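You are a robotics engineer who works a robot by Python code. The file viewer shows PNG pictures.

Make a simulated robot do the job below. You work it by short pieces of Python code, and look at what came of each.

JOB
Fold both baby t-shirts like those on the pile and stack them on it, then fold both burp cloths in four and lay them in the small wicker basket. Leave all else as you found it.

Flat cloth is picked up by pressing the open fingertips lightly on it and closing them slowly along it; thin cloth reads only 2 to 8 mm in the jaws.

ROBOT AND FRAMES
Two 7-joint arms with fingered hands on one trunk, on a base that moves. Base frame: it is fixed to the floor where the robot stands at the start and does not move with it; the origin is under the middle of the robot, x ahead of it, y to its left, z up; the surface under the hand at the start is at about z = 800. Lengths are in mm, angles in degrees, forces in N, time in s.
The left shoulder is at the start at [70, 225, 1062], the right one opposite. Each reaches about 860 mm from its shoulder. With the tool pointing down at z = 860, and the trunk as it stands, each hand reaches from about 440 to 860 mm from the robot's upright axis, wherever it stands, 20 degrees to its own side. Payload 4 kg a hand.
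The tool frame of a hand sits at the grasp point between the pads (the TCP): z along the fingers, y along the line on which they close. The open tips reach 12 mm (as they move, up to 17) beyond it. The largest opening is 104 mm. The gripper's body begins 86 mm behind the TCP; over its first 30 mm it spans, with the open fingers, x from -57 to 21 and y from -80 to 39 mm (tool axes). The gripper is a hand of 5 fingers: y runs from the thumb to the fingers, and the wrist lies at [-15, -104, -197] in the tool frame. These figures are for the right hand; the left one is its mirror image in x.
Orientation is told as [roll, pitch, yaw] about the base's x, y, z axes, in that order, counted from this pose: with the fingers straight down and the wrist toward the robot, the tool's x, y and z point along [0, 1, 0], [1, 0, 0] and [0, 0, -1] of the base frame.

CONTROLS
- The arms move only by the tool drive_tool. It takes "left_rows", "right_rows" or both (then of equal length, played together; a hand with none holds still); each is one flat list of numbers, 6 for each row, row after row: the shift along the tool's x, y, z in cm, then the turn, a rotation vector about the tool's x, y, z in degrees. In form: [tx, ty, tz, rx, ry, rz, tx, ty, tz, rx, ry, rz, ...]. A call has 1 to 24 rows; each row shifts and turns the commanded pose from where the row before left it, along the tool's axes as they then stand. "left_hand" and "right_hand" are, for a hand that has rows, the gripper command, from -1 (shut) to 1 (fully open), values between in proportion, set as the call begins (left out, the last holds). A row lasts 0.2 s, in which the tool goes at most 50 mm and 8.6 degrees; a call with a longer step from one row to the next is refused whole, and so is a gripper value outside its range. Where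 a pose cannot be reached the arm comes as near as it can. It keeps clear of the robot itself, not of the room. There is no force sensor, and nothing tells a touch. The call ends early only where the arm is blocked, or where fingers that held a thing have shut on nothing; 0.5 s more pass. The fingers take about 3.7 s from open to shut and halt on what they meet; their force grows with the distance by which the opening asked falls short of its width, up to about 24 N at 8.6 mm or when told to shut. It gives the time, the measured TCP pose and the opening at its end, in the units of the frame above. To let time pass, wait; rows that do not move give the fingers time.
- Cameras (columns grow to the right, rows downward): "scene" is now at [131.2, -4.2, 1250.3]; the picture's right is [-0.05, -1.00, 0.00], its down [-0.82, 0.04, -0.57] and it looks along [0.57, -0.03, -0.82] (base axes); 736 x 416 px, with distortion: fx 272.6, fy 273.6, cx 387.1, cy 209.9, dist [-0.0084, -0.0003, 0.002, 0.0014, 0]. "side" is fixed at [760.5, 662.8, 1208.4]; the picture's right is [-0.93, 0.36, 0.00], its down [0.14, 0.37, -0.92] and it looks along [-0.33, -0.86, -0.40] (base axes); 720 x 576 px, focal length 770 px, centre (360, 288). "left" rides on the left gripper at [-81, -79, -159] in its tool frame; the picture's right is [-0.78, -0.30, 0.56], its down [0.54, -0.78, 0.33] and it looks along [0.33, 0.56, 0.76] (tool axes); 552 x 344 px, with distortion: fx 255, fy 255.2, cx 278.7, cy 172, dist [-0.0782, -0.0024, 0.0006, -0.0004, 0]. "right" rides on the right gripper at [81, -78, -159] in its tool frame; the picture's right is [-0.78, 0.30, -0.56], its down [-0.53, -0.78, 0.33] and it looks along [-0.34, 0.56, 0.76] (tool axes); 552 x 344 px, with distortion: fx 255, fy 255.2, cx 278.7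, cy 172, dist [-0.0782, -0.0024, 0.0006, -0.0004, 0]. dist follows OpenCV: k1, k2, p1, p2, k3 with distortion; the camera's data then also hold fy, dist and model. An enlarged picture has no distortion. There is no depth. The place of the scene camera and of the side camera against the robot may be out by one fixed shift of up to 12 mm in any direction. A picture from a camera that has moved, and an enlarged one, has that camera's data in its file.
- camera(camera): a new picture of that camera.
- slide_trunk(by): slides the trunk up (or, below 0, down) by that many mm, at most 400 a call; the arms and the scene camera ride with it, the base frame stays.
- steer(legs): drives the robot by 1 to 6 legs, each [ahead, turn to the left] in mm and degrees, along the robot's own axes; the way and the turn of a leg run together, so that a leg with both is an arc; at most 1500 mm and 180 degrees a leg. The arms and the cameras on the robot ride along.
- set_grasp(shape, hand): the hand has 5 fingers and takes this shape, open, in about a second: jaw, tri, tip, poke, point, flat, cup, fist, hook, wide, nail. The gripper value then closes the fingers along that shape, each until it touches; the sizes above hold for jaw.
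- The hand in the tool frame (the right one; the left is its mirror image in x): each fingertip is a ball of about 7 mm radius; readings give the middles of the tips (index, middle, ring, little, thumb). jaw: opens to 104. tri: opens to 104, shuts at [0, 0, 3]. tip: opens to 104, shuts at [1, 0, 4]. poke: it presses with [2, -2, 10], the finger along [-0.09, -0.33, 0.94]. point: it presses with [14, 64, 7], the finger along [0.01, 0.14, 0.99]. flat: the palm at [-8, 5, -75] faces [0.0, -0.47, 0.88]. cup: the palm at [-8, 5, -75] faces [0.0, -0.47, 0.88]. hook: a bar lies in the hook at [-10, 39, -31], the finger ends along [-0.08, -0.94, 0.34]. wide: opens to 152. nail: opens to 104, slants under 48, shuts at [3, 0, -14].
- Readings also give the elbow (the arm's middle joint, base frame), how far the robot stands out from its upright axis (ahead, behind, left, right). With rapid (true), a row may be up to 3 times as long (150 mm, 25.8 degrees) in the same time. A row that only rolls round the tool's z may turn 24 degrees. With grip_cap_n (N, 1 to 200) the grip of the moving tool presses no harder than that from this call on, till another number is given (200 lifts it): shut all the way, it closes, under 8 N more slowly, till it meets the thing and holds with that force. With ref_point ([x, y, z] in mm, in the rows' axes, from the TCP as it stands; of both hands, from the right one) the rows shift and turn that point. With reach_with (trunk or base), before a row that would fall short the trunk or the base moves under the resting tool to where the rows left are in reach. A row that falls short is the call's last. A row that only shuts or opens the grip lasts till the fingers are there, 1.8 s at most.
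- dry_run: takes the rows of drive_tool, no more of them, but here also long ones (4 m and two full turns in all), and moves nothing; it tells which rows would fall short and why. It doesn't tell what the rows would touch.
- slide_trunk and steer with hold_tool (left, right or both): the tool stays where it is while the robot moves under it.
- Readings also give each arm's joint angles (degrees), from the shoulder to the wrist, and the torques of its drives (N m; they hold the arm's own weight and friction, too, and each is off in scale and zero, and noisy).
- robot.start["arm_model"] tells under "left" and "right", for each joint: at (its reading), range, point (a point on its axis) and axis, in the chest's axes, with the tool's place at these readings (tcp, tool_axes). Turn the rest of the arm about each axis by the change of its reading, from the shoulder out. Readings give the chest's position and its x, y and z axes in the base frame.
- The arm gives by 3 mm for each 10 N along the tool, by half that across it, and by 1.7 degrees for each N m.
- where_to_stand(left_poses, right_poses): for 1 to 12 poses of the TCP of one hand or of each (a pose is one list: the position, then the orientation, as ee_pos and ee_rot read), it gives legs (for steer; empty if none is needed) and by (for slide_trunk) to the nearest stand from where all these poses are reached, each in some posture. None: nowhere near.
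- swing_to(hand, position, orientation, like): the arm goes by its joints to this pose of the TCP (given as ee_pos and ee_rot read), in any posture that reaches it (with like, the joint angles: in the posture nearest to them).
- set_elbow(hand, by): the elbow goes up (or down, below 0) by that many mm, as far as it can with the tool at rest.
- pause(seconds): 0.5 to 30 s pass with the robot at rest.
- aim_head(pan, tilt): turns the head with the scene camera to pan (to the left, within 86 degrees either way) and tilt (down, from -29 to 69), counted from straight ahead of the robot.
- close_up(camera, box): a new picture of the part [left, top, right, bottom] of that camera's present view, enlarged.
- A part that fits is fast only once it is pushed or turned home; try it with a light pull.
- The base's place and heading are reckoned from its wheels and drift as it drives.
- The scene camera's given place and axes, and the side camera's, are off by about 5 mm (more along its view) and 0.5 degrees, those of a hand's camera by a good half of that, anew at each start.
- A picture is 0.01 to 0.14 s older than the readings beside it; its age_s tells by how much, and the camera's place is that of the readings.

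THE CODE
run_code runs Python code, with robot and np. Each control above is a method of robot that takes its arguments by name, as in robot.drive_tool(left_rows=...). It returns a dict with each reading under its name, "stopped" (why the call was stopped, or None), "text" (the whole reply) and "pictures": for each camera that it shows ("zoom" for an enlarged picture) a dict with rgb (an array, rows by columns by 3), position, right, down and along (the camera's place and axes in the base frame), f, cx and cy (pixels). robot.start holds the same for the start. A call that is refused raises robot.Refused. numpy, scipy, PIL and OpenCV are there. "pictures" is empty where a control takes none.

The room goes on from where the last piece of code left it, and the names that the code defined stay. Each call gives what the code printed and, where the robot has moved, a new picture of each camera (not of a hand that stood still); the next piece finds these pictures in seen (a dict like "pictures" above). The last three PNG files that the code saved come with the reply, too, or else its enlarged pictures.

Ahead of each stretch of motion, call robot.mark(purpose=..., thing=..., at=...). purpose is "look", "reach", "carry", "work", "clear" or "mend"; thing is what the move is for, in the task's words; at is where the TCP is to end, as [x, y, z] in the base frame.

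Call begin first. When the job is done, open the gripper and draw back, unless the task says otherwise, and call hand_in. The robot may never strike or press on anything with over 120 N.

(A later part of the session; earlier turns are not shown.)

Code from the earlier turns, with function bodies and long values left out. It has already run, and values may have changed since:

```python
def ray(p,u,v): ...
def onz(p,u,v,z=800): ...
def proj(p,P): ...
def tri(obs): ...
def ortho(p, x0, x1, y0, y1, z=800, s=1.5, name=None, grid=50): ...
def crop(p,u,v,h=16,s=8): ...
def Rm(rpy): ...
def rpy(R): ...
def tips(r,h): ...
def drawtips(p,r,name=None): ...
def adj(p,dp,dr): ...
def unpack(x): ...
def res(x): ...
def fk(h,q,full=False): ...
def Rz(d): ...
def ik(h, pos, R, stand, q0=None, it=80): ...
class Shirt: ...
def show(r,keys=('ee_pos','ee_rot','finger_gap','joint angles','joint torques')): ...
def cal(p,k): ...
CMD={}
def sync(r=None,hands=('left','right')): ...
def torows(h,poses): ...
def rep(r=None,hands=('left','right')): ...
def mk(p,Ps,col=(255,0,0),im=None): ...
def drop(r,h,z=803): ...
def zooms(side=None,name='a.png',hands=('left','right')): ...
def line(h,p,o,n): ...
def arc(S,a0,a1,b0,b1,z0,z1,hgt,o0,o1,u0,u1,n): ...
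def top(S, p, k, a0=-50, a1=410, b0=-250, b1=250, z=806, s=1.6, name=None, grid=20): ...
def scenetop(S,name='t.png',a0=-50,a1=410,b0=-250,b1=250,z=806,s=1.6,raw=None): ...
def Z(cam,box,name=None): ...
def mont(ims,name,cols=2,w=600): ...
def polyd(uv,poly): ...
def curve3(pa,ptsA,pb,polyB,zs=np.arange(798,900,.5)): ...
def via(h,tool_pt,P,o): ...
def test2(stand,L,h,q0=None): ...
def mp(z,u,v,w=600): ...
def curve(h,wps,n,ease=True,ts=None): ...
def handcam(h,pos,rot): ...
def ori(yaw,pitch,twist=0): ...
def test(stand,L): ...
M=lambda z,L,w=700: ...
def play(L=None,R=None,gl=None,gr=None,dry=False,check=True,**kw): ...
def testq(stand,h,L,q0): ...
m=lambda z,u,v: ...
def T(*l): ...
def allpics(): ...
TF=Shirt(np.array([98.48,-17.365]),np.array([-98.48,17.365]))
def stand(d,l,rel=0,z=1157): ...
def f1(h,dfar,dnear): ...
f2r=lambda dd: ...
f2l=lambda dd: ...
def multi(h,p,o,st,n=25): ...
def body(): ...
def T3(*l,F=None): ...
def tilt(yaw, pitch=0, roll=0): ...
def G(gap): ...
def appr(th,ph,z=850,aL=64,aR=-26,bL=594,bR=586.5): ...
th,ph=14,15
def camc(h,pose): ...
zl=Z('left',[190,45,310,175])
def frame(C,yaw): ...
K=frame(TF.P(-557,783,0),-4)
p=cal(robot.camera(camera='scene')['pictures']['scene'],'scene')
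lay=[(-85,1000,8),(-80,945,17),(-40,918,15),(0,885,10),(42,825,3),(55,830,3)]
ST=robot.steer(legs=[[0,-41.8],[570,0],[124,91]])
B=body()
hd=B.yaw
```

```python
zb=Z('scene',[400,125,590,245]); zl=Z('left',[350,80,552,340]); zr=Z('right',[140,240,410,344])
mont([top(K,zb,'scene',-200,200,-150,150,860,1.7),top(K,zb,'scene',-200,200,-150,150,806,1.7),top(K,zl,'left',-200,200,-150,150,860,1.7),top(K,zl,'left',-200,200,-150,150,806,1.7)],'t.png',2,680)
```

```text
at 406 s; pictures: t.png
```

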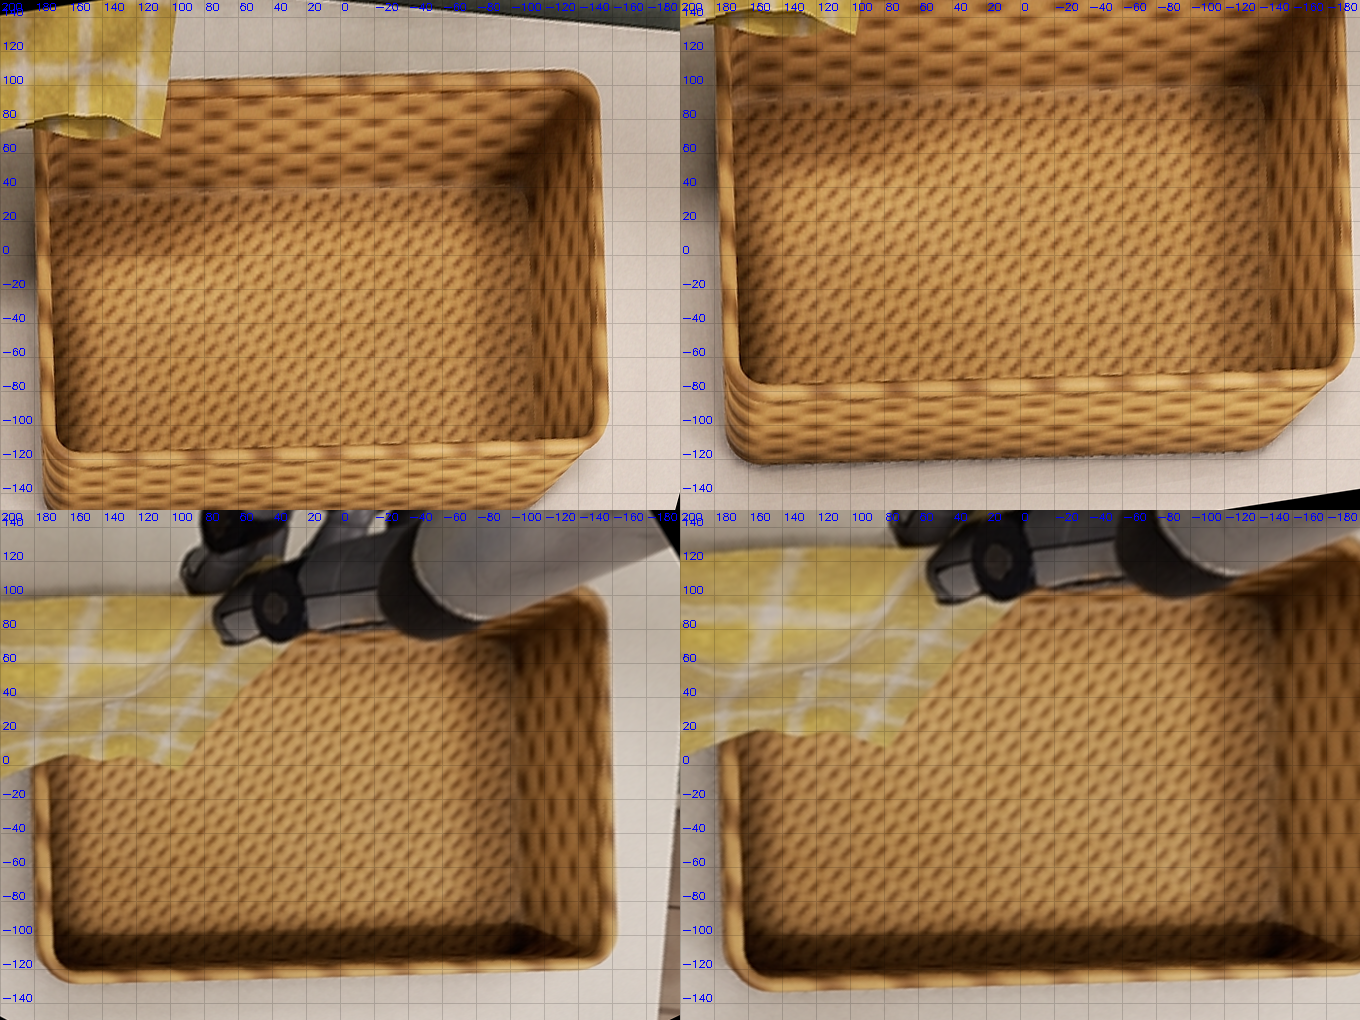

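```python
K=frame(K.P(11,-9,0),-2.3); KL=frame(K.P(6,0,0),-4.5)
def pair(F,wps,n,half=42,ts=None,thL=14,thR=14,ph=15):
    Lw=curve('left',[(F.P(a_+half,b_,z_),tilt(F.yaw-thL,p_,-ph)) for a_,b_,z_,p_ in wps],n,ts=ts)
    Rw=curve('right',[(F.P(a_-half,b_,z_),tilt(F.yaw+thR,p_,ph)) for a_,b_,z_,p_ in wps],len(Lw),ts=ts)
    assert len(Lw)==len(Rw)
    return Lw,Rw
Lw,Rw=pair(KL,[(45,-125,1025,4),(0,-152,962,12),(0,-95,930,15),(0,-35,900,12)],20,ts=[0,.42,.62,.81,1])
print([round(np.linalg.norm(l[0]-r[0]),1) for l,r in zip(Lw,Rw)])
robot.mark(purpose='carry',thing='yellow burp cloth',at=list(KL.P(42,42,825)))
play(L=Lw,R=Rw); rep()
zs=Z('side',[40,100,280,260]); zl=Z('left',[200,90,552,344]); zr=Z('right',[30,90,380,344]); zc=Z('scene',[400,110,600,250])
mont([zl,zr,zs,zc],'m.png',2,700)
```

```text
[np.float64(83.6), np.float64(83.7), np.float64(83.7), np.float64(83.8), np.float64(83.8), np.float64(83.9), np.float64(83.9), np.float64(84.0), np.float64(84.0), np.float64(84.0), np.float64(84.0), np.float64(84.0), np.float64(84.0), np.float64(84.0), np.float64(84.0), np.float64(84.0), np.float64(84.0), np.float64(84.0), np.float64(84.0), np.float64(84.0)]
t 410.8 stopped None chest [77.9, -463.4, 1155.2]
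left [633.9, -622.1, 900.4] [-15.0, 11.8, -18.7] err [-0.9  0.2  0.4] gap 0.0
   tips [[-7.9, 5.4, 5.0], [11.1, 4.7, 5.1], [27.8, 0.6, 1.6], [43.4, 2.1, -11.7], [0.6, -7.1, 3.7]] low z [889.6 884.8 884.7 893.  891.2]
   q [91.1, 5.6, -100.8, 76.7, 76.8, -55.8, 68.5] tau [19.17, 0.2, 7.24, -0.39, -0.47, 0.37, -0.01]
right [628.3, -706.0, 900.5] [15.0, 11.8, 9.7] err [0.1 0.  0.5] gap 0.0
   tips [[7.5, 2.2, 3.4], [-7.9, 3.6, 5.2], [-27.3, 0.6, 0.1], [-43.7, 1.3, -11.8], [-0.1, -8.1, 4.0]] low z [891.7 885.8 886.4 893.3 891.3]
   q [82.7, 54.4, -88.9, 97.1, -97.0, 57.2, -143.3] tau [14.79, 0.74, 8.29, -0.06, -0.22, -0.54, -0.15]
at 411 s; pictures: scene, right, left, side, m.png
```

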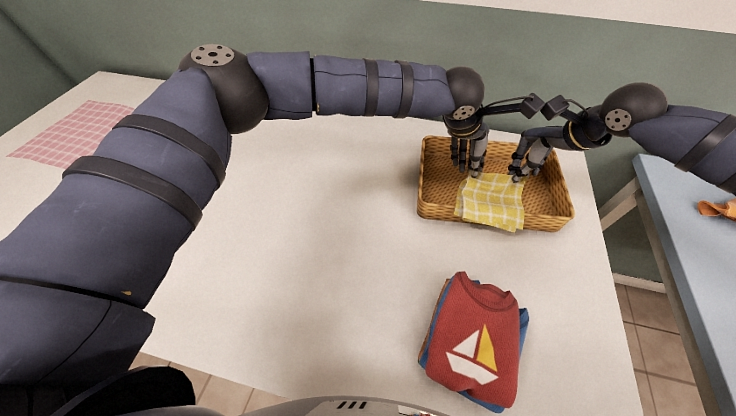

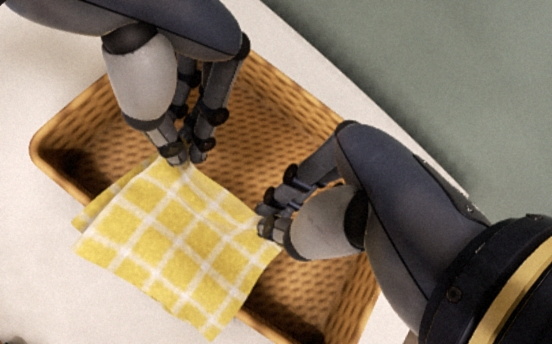

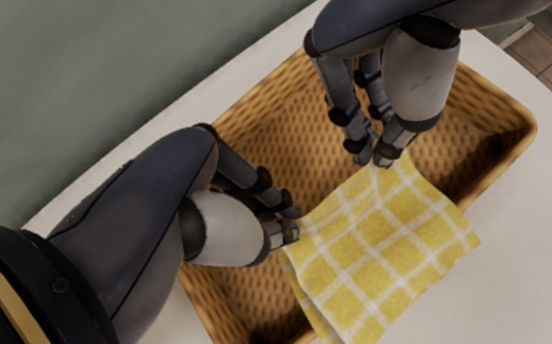

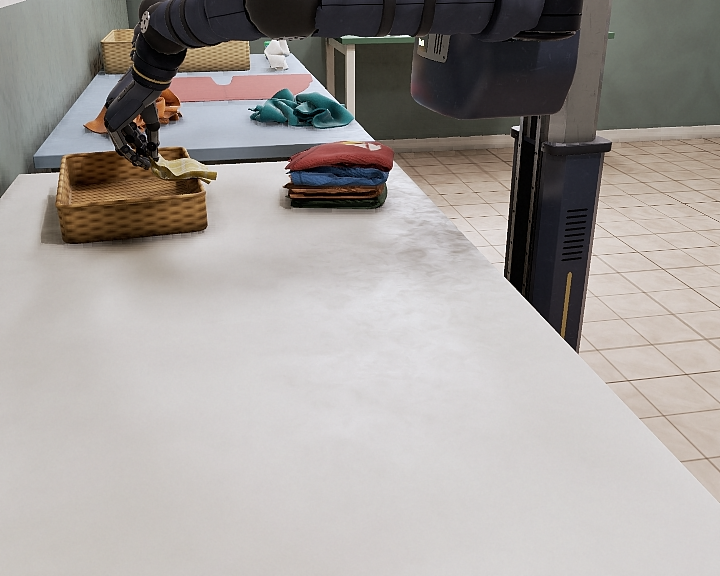

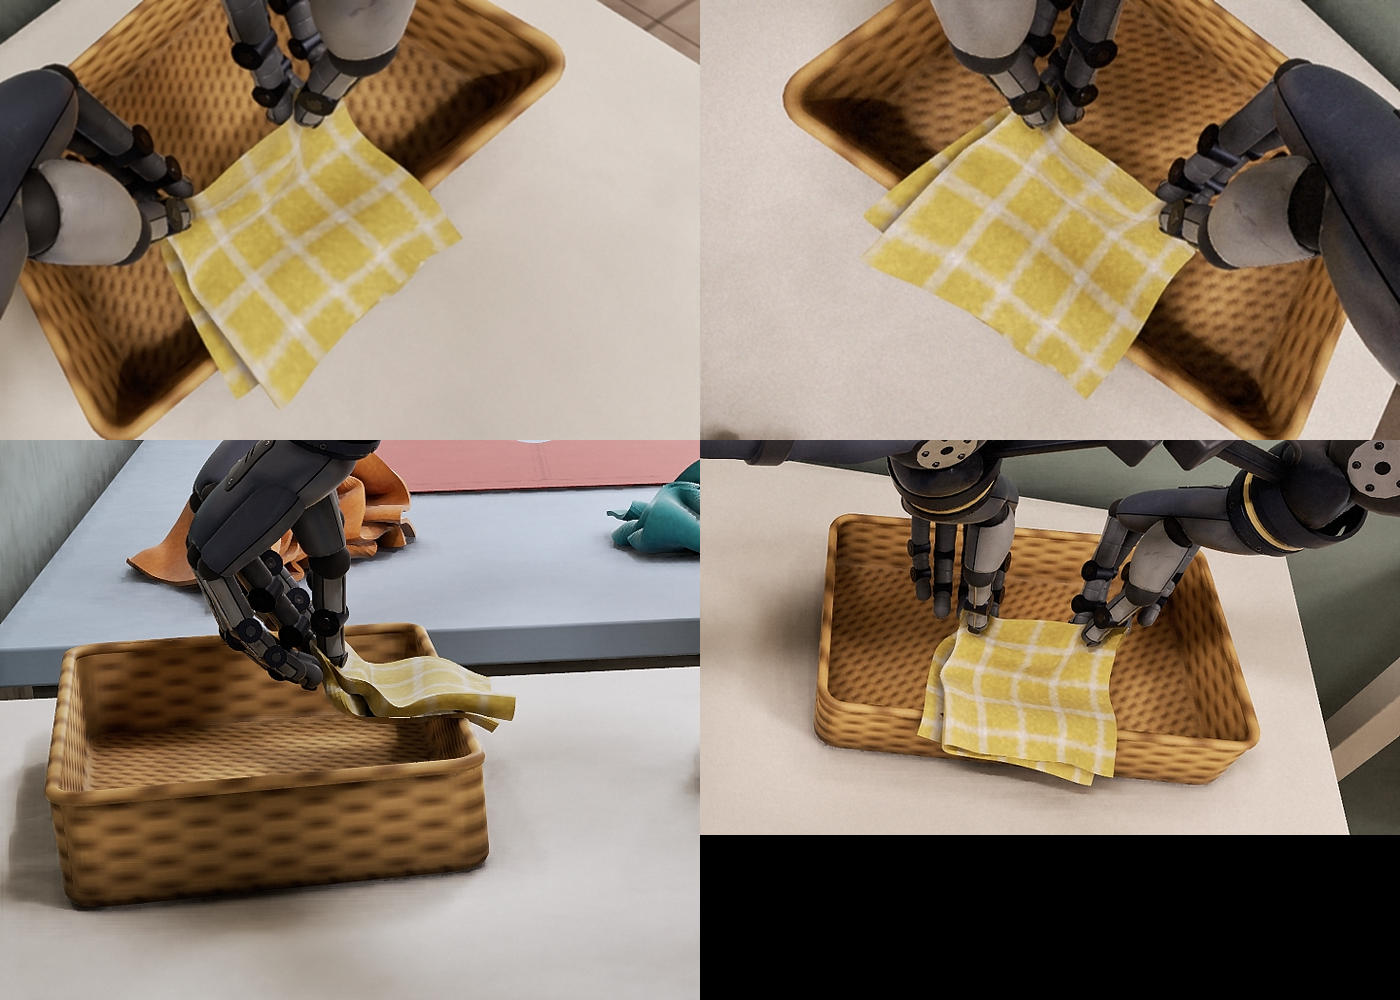

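```python
Lw,Rw=pair(KL,[(0,8,866,9),(0,34,840,6),(0,46,827,4)],9,ts=[0,.5,.82,1])
play(L=Lw,R=Rw); rep()
zs=Z('side',[40,100,280,260]); zl=Z('left',[200,90,552,344]); zr=Z('right',[30,90,380,344]); zc=Z('scene',[400,110,600,250])
mont([zl,zr,zs,zc],'m.png',2,700)
```

```text
t 413.7 stopped None chest [77.9, -463.2, 1155.4]
left [714.9, -628.4, 828.0] [-14.9, 4.3, -18.6] err [-0.7  0.2  1. ] gap 0.0
   tips [[-7.9, 5.4, 5.0], [11.1, 4.7, 5.1], [27.8, 0.6, 1.6], [43.4, 2.1, -11.7], [0.6, -7.1, 3.7]] low z [817.8 812.9 812.3 821.  817.8]
   q [81.1, -0.7, -101.7, 55.2, 71.5, -43.2, 56.7] tau [19.92, -0.89, 5.36, 0.15, -0.46, 0.39, -0.01]
right [709.0, -712.6, 826.9] [15.2, 4.0, 9.6] err [ 0.  -0.2 -0.1] gap 0.0
   tips [[7.5, 2.2, 3.4], [-7.9, 3.6, 5.2], [-27.3, 0.6, 0.1], [-43.7, 1.3, -11.8], [-0.1, -8.1, 4.0]] low z [818.4 812.6 812.6 819.7 816.6]
   q [74.9, 45.0, -90.0, 77.5, -97.6, 41.5, -154.5] tau [17.45, 2.72, 7.65, 0.78, -0.3, -0.64, -0.04]
at 414 s; pictures: scene, right, left, side, m.png
```

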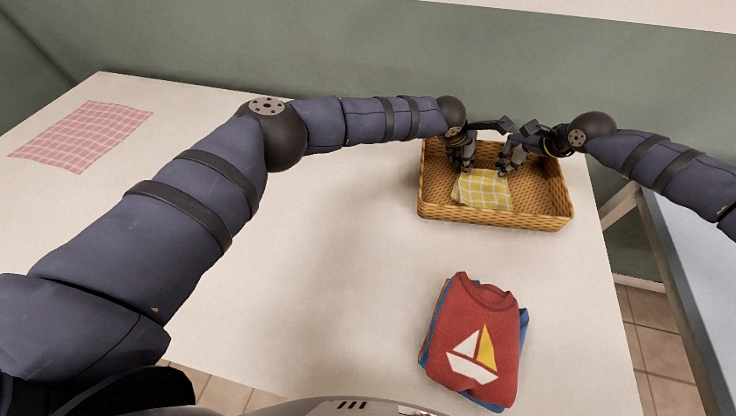

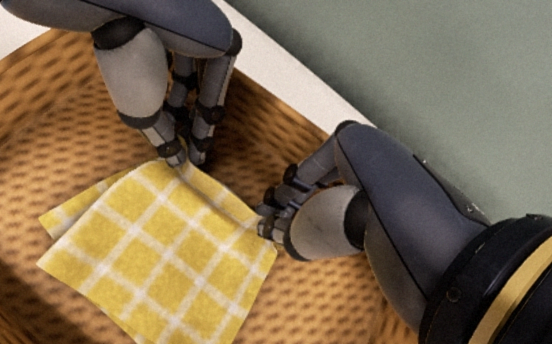

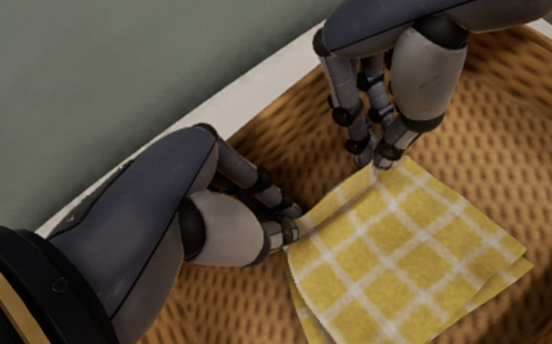

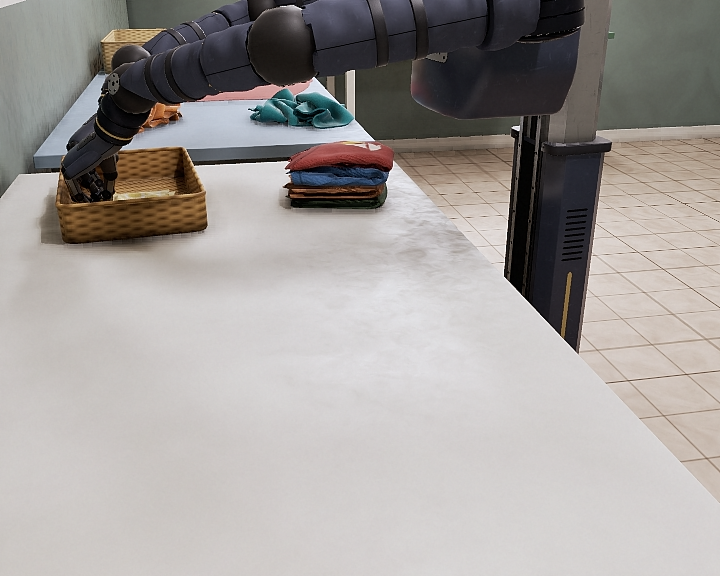

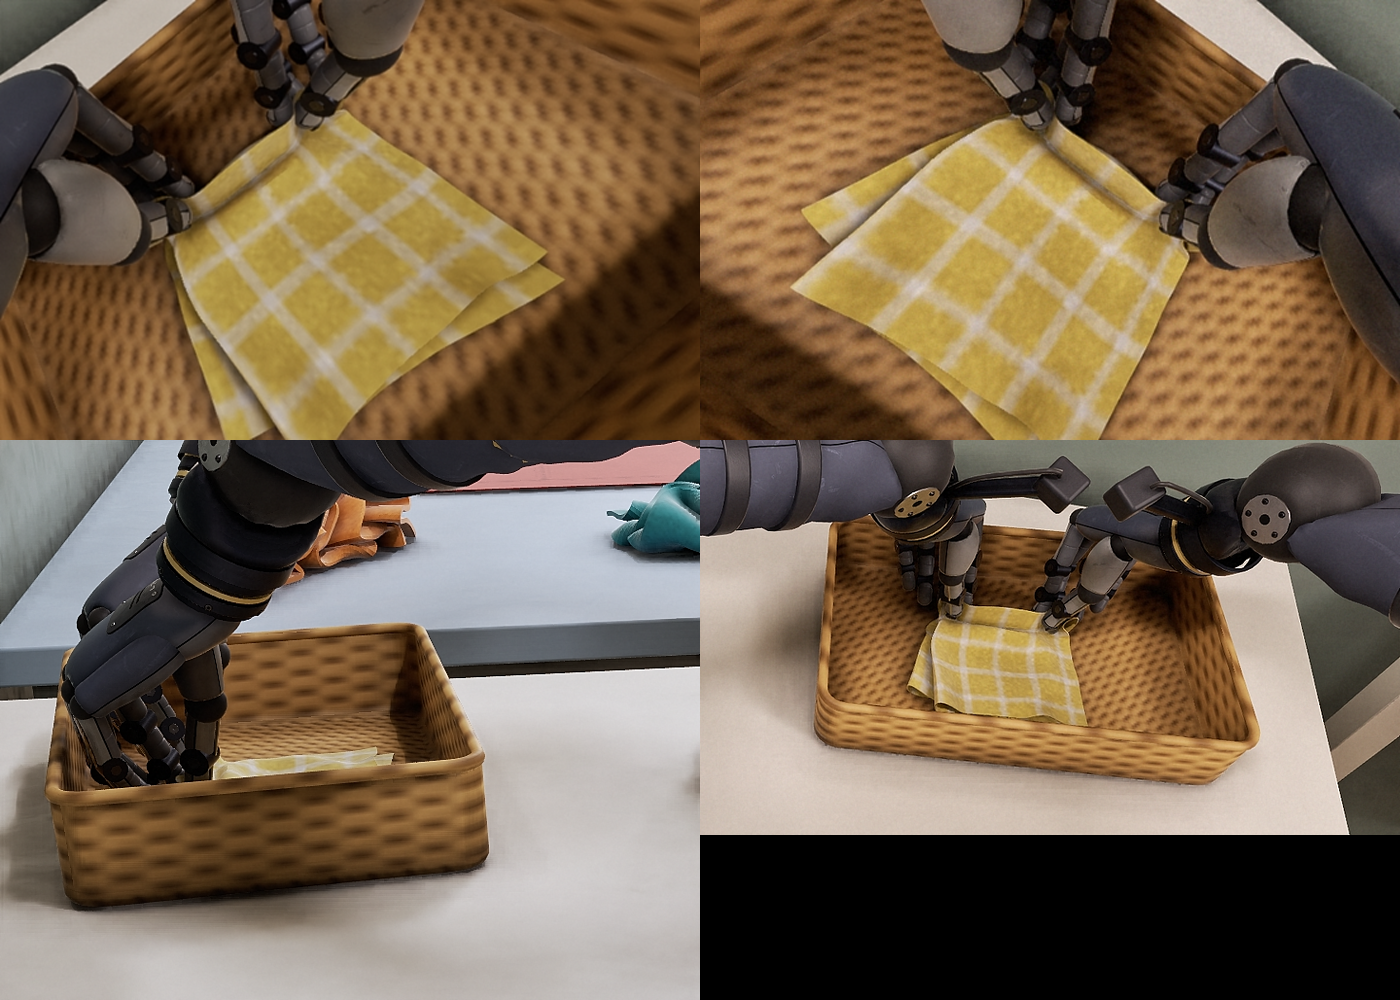

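```python
robot.mark(purpose='clear',thing='yellow burp cloth',at=list(B.P(115,560,1000)))
Lw,Rw=pair(KL,[(0,44,830,3)],5)
play(L=Lw,R=Rw,gl=20,gr=20)
Lw=curve('left',[(KL.P(43,47,862),tilt(KL.yaw-14,2,-15)),(KL.P(70,25,935),tilt(KL.yaw-12,0,-10)),(B.P(90,560,1000),ori(hd-10,-4,0))],14,ts=[0,.2,.48,1])
Rw=curve('right',[(KL.P(-43,47,862),tilt(KL.yaw+14,2,15)),(KL.P(-58,25,935),tilt(KL.yaw+8,0,12)),(B.P(-170,540,1000),ori(hd-4,-4,0))],len(Lw),ts=[0,.2,.48,1])
print([round(np.linalg.norm(camc('left',l)-camc('right',r))) for l,r in zip(Lw,Rw)])
play(L=Lw,R=Rw); rep()
zs=Z('side',[40,120,230,250]); zc=Z('scene',[410,125,590,245]); pl=robot.camera(camera='left')['pictures']['left']; pr=robot.camera(camera='right')['pictures']['right']
mont([zs,zc,pl,pr],'m.png',2,700)
sd=cal(robot.camera(camera='side')['pictures']['side'],'side')
for u,v in((505,270),(530,290),(549,150),(590,270),(612,146),(415,100),(570,100)):
    o_,d_=ray(sd,u,v); print((u,v),[ (aa,np.round(B.ab(o_+d_*((aa-B.ab(o_)[0])/(d_[:2]@B.a)))[1])) for aa in(-70,70)])
```

```text
[45, 46, 47, 49, 52, 54, 56, 60, 66, 74, 82, 89, 95, 100]
t 418.2 stopped None chest [78.1, -463.1, 1155.9]
left [641.8, -408.2, 1000.8] [0.0, -4.1, -13.7] err [-1.   0.2  0.8] gap 20.1
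   tips [[-5.8, 17.3, 3.8], [10.9, 17.0, 4.0], [28.1, 18.2, -0.3], [43.8, 19.9, -11.7], [-0.3, -18.0, 3.1]] low z [ 991.2  991.   995.4 1006.9  989.4]
   q [108.8, 37.4, -106.3, 112.3, 62.2, -64.1, 74.4] tau [16.51, -1.84, 6.94, -1.35, -0.82, 0.14, 0.04]
right [606.1, -666.5, 1000.3] [-0.1, -4.2, -7.5] err [-0.5  0.2  0.3] gap 21.3
   tips [[6.1, 17.1, 4.6], [-11.4, 16.5, 4.5], [-28.2, 18.1, 0.4], [-43.4, 19.1, -12.3], [-0.1, -18.9, 3.1]] low z [ 990.   990.   994.3 1007.   988.8]
   q [95.2, 49.3, -89.7, 120.0, -125.0, 81.6, -103.0] tau [14.57, -0.09, 7.65, -0.81, -0.81, -0.33, -0.12]
(505, 270) [(-70, np.float64(-61.0)), (70, np.float64(16.0))]
(530, 290) [(-70, np.float64(-120.0)), (70, np.float64(-36.0))]
(549, 150) [(-70, np.float64(-131.0)), (70, np.float64(-46.0))]
(590, 270) [(-70, np.float64(-253.0)), (70, np.float64(-154.0))]
(612, 146) [(-70, np.float64(-266.0)), (70, np.float64(-165.0))]
(415, 100) [(-70, np.float64(135.0)), (70, np.float64(190.0))]
(570, 100) [(-70, np.float64(-164.0)), (70, np.float64(-75.0))]
at 418 s; pictures: scene, right, left, side, m.png
```

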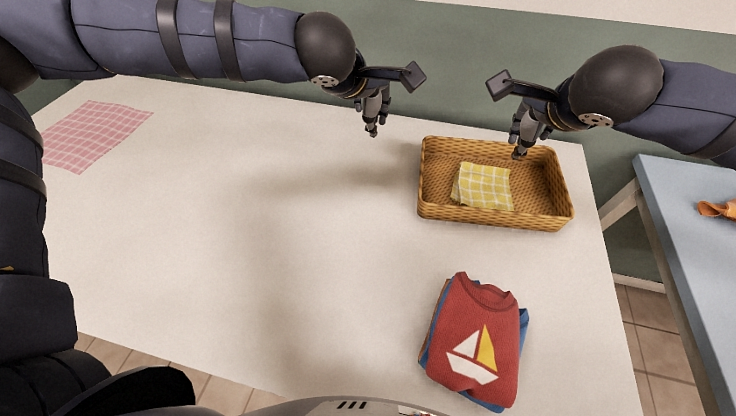

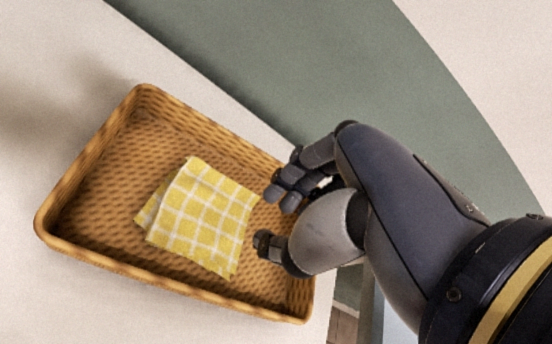

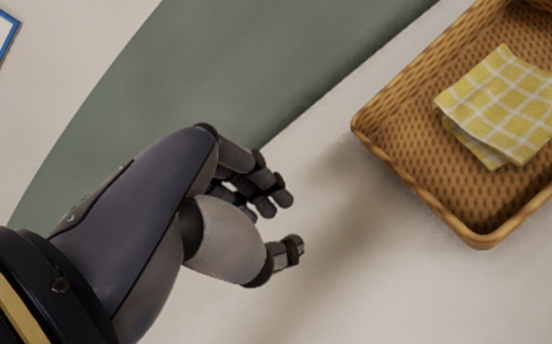

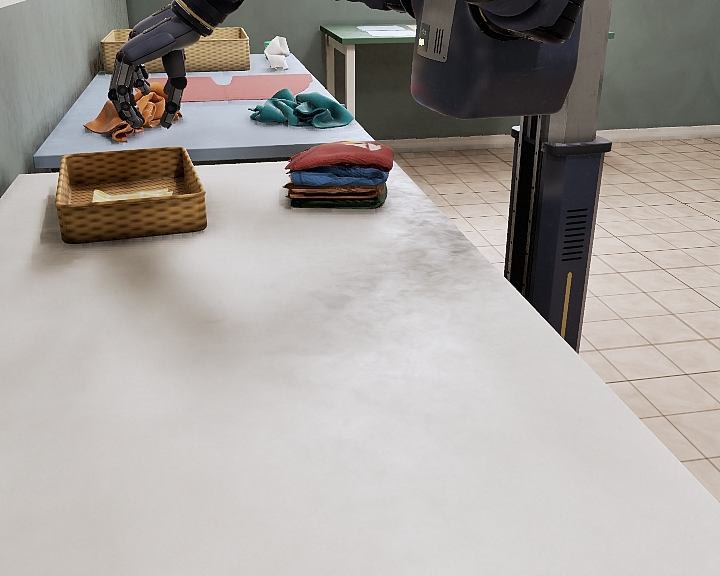

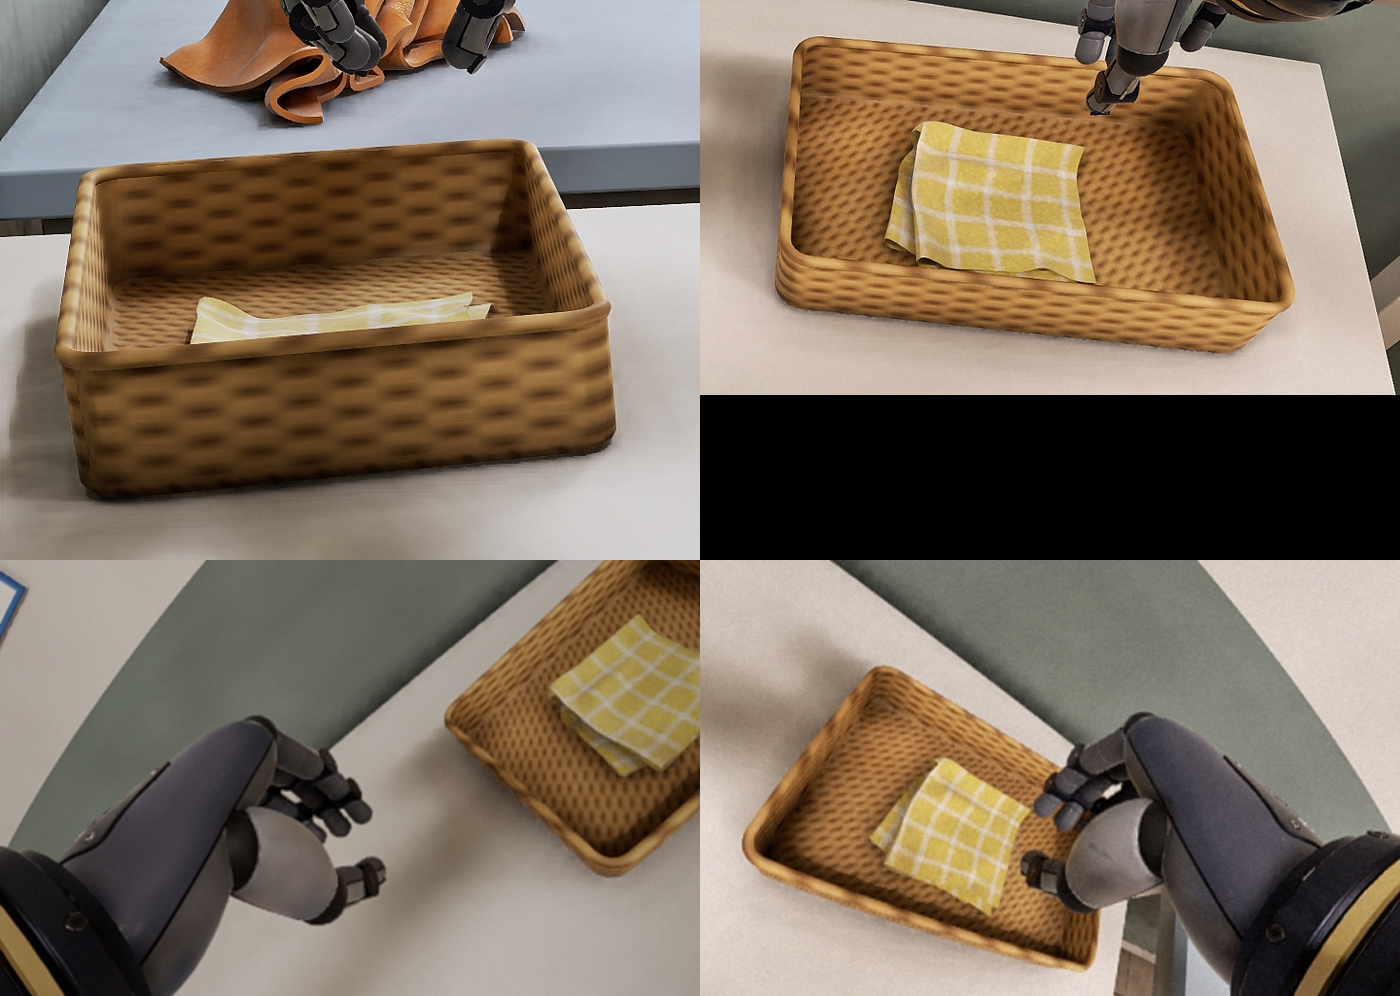

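```python
robot.mark(purpose='reach',thing='pink burp cloth',at=list(TF.P(765,722,812)))
ST=robot.steer(legs=[[-68,0],[0,85.3],[706,0],[190,-72]]); sync(); rep()
B=body(); hd=B.yaw
print(TF.ab(np.array(ST['chest position'])),ST['robot x, y, heading'],ST['stands out'])
zc=Z('scene',[300,120,520,280],'b.png')
pl=robot.camera(camera='left')['pictures']['left']; pr=robot.camera(camera='right')['pictures']['right']
mont([top(TF,p_,k_,460,840,540,920,802,1.8) for p_,k_ in((zc,'scene'),(pl,'left'),(pr,'right'))],'t.png',2,684)
```

```text
t 429.6 stopped None chest [211.6, 408.4, 1155.9]
left [745.4, 599.5, 1000.6] [0.0, -4.0, 0.4] err [0. 0. 0.] gap 20.1
   tips [[-5.8, 17.3, 3.8], [10.9, 17.0, 4.0], [28.1, 18.2, -0.3], [43.8, 19.9, -11.7], [-0.3, -18.0, 3.1]] low z [ 991.   990.8  995.2 1006.7  989.3]
   q [108.6, 37.3, -106.1, 112.1, 62.2, -64.3, 74.2] tau [16.31, -1.21, 7.48, -1.65, -0.75, 0.29, 0.0]
right [773.7, 340.9, 1000.4] [-0.1, -4.1, 6.7] err [0. 0. 0.] gap 21.3
   tips [[6.1, 17.1, 4.6], [-11.4, 16.5, 4.5], [-28.2, 18.1, 0.4], [-43.4, 19.1, -12.3], [-0.1, -18.9, 3.1]] low z [ 990.   990.1  994.3 1007.1  989. ]
   q [95.1, 49.3, -89.6, 119.8, -124.8, 81.5, -103.2] tau [14.31, -0.73, 7.64, -0.49, -0.93, -0.15, 0.02]
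[438.9398725  137.46602608] [212.8, 411.0, 10.5] [620.0, 270.0, 480.0, 520.0]
at 430 s; pictures: scene, right, left, side, b.png, t.png
```

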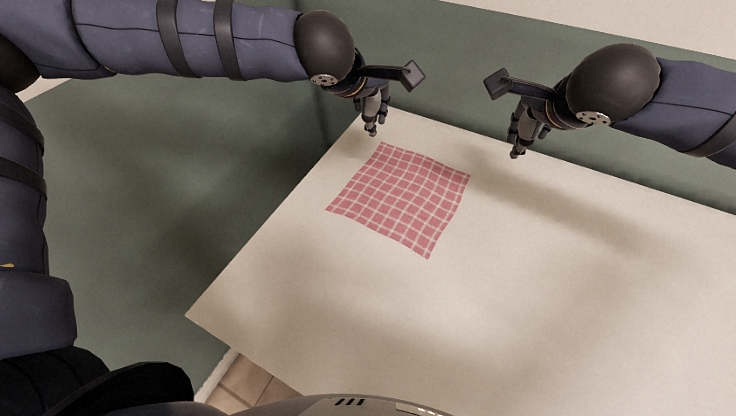

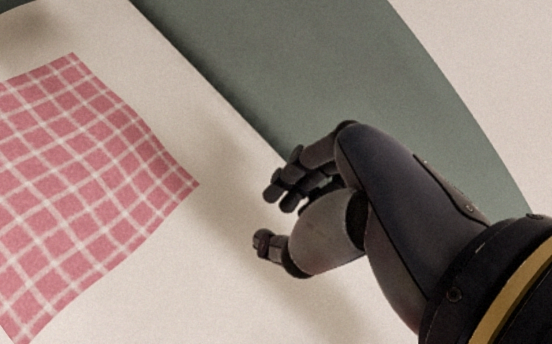

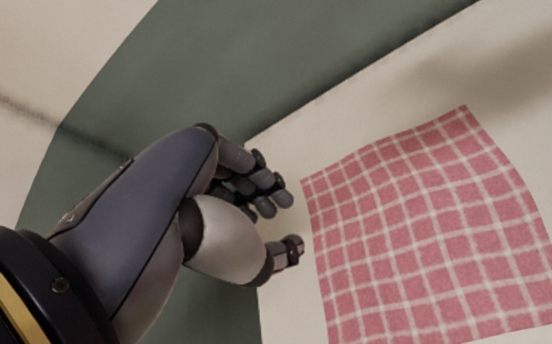

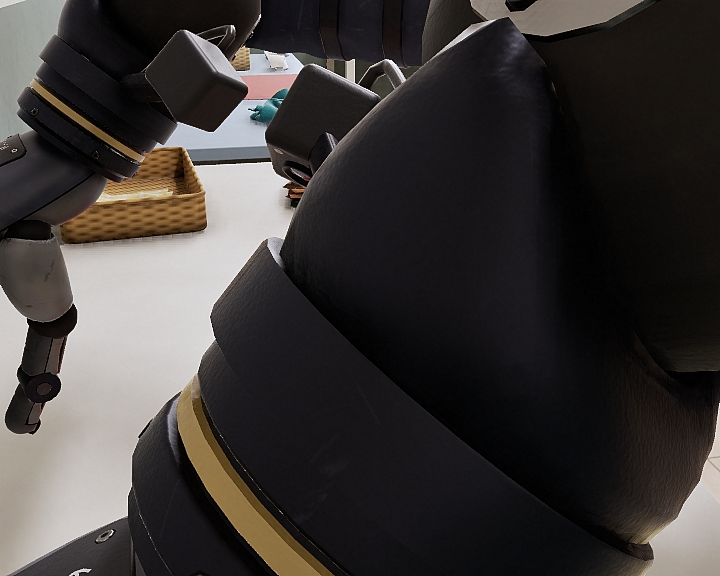

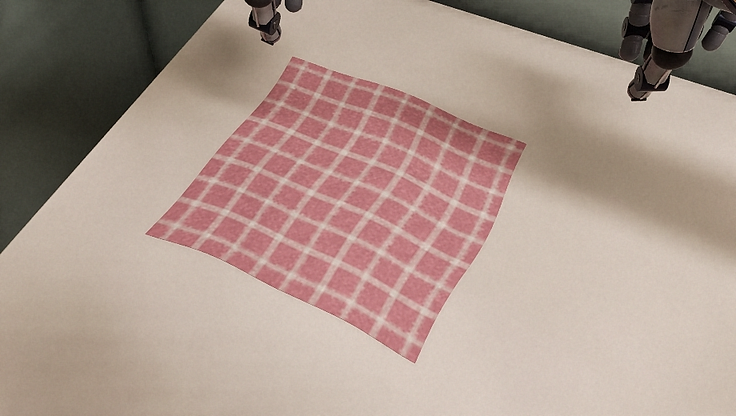

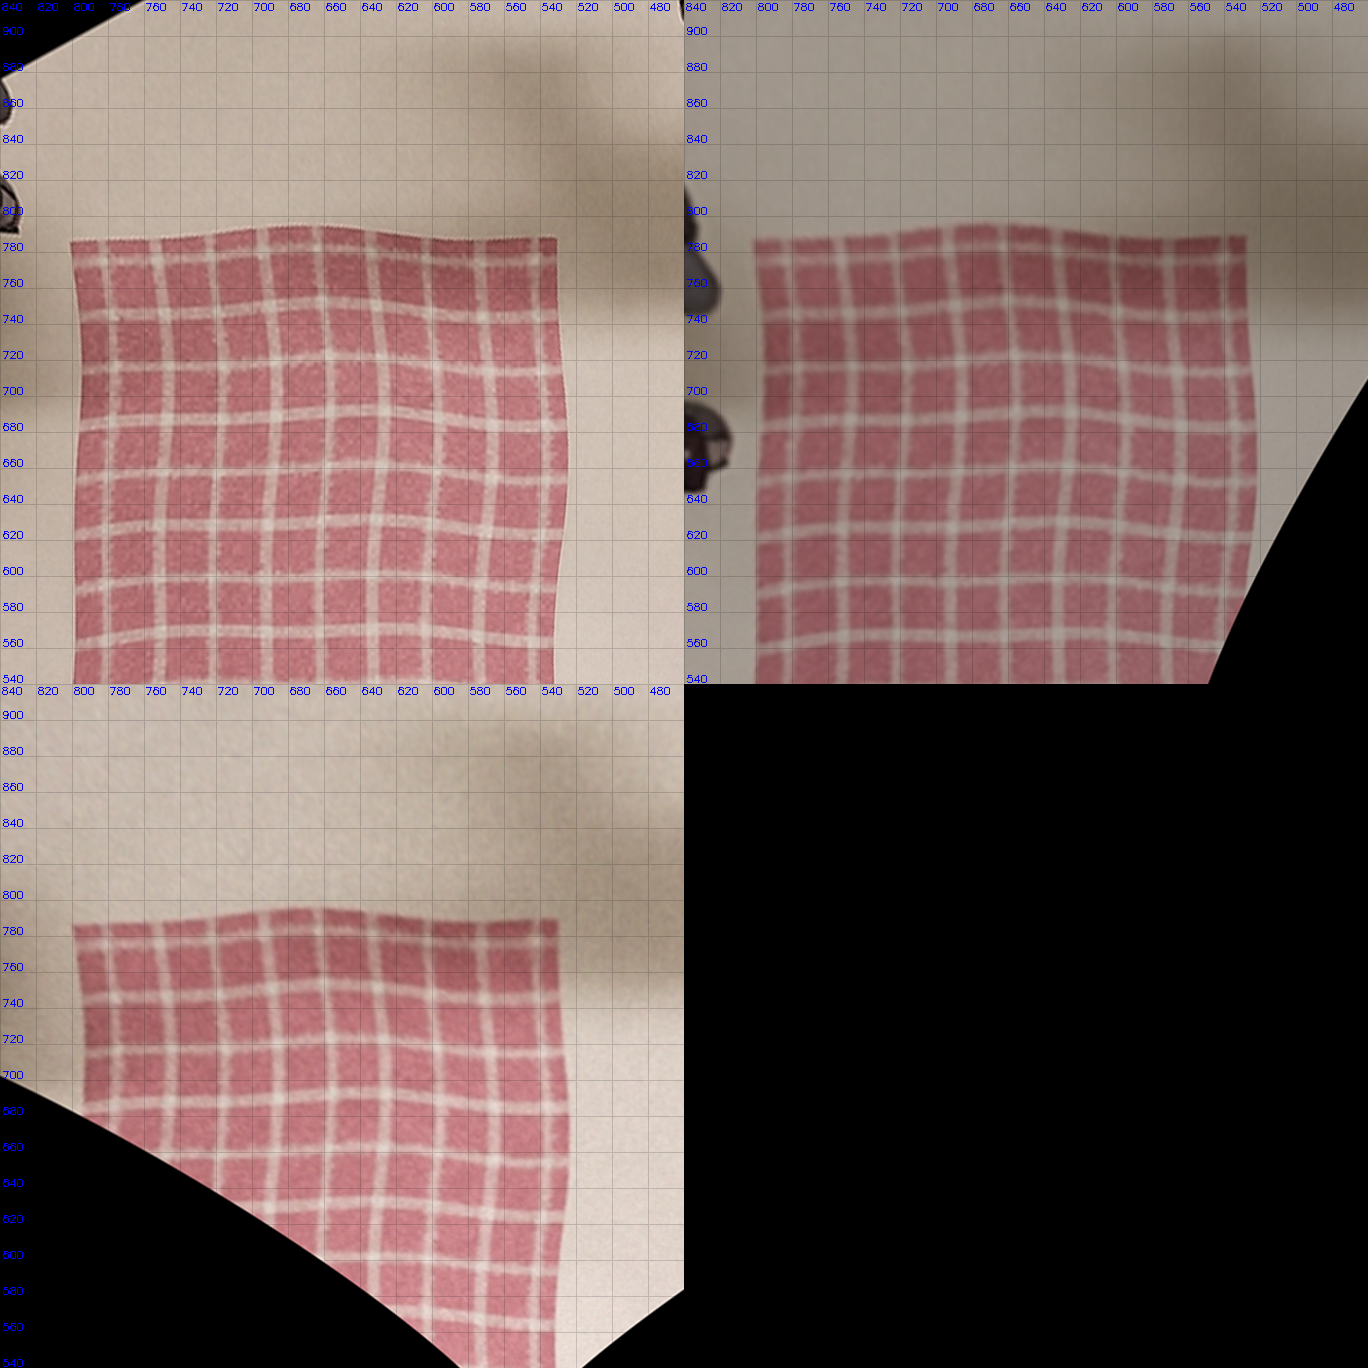

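```python
z1=Z('scene',[170,280,320,410]); z2=Z('scene',[330,90,736,260])
mont([z1,z2],'m.png',2,736)
psn=cal(seen['scene'],'scene')
for u,v in((185,316),(298,393),(386,106),(734,215),(300,195)): print(np.round(TF.ab(onz(psn,u,v,800)),1))
c_=cal(zc,'scene')
for u,v in((146,234),(415,362),(525,144),(292,57)): print('pink',np.round(TF.ab(onz(c_,u,v,801.5)),1))
```

```text
[891.3 184.5]
[622.6 194.6]
[870.8 941.1]
[-65.  978.3]
[882.9 519.8]
pink [800.8 512.7]
pink [531.2 516.3]
pink [531.4 787.2]
pink [800.7 784.5]
at 430 s; pictures: m.png
```

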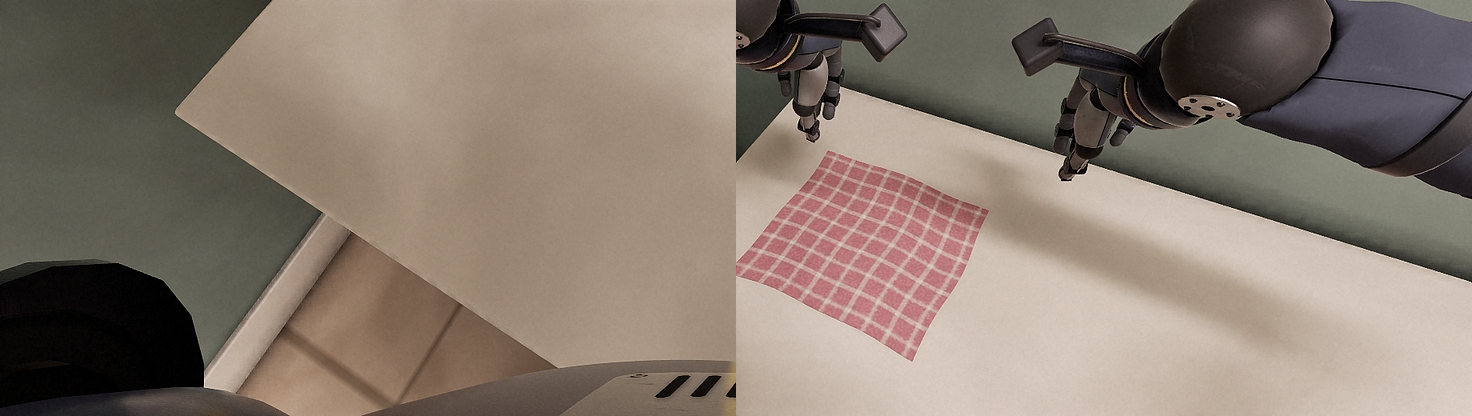

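```python
TF0=TF
PK=frame(TF0.P(661.5,650,0),-10+0.4)
c=TF0.P(891.3,184.5,0); tmp=frame(c,-7.9); TF=frame(tmp.P(-893,-262,0),-7.9)
print('robot in new table frame',TF.ab(np.array(ST['chest position'])),hd+7.9)
op=ori(PK.yaw,-0.4,0)
robot.mark(purpose='reach',thing='pink burp cloth',at=list(PK.P(111,0,811)))
Lw=curve('left',[(PK.P(108,-2,880),op),(PK.P(110.5,0,832),op)],9)
Rw=curve('right',[(PK.P(-116,2,880),op),(PK.P(-111.5,0,832),op)],len(Lw))
play(L=Lw,R=Rw,gl=50,gr=50); rep()
pl=robot.camera(camera='left')['pictures']['left']; pr=robot.camera(camera='right')['pictures']['right']
mont([top(PK,p_,k_,-160,160,-160,160,801.5,2.1) for p_,k_ in((pl,'left'),(pr,'right'))],'t.png',2,672)
for h in('left','right'): print([np.round(PK.ab(t)) for t in tips(ST,h)])
```

```text
robot in new table frame [442.66737932 198.42004717] 18.39999999999999
t 431.8 stopped None chest [211.9, 408.1, 1154.3]
left [773.6, 647.6, 831.7] [0.0, -0.2, -9.6] err [ 0.2  0.1 -0.3] gap 48.6
   tips [[-6.2, 32.1, 4.4], [11.4, 31.6, 3.9], [27.6, 32.2, -0.6], [42.6, 33.9, -11.2], [-0.4, -33.0, 3.6]] low z [820.4 820.9 825.4 836.  821. ]
   q [90.6, 38.7, -113.3, 97.4, 52.9, -42.1, 59.8] tau [17.1, -0.75, 7.6, 0.37, -0.58, 0.35, 0.06]
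right [736.7, 428.6, 831.5] [-0.2, -0.3, -9.7] err [ 0.3 -0.  -0.5] gap 49.8
   tips [[5.8, 32.2, 3.6], [-11.2, 31.4, 4.3], [-28.1, 32.8, -0.8], [-43.1, 34.8, -12.1], [0.2, -32.9, 3.4]] low z [821.  820.4 825.6 836.9 820.9]
   q [79.0, 26.3, -100.4, 108.7, -140.3, 90.3, -71.6] tau [15.57, -0.51, 6.9, 1.0, -0.88, 0.16, -0.07]
[array([104.,  32.]), array([122.,  32.]), array([138.,  32.]), array([153.,  34.]), array([110., -33.])]
[array([-106.,   33.]), array([-123.,   32.]), array([-140.,   33.]), array([-155.,   35.]), array([-111.,  -33.])]
at 432 s; pictures: scene, right, left, side, t.png
```

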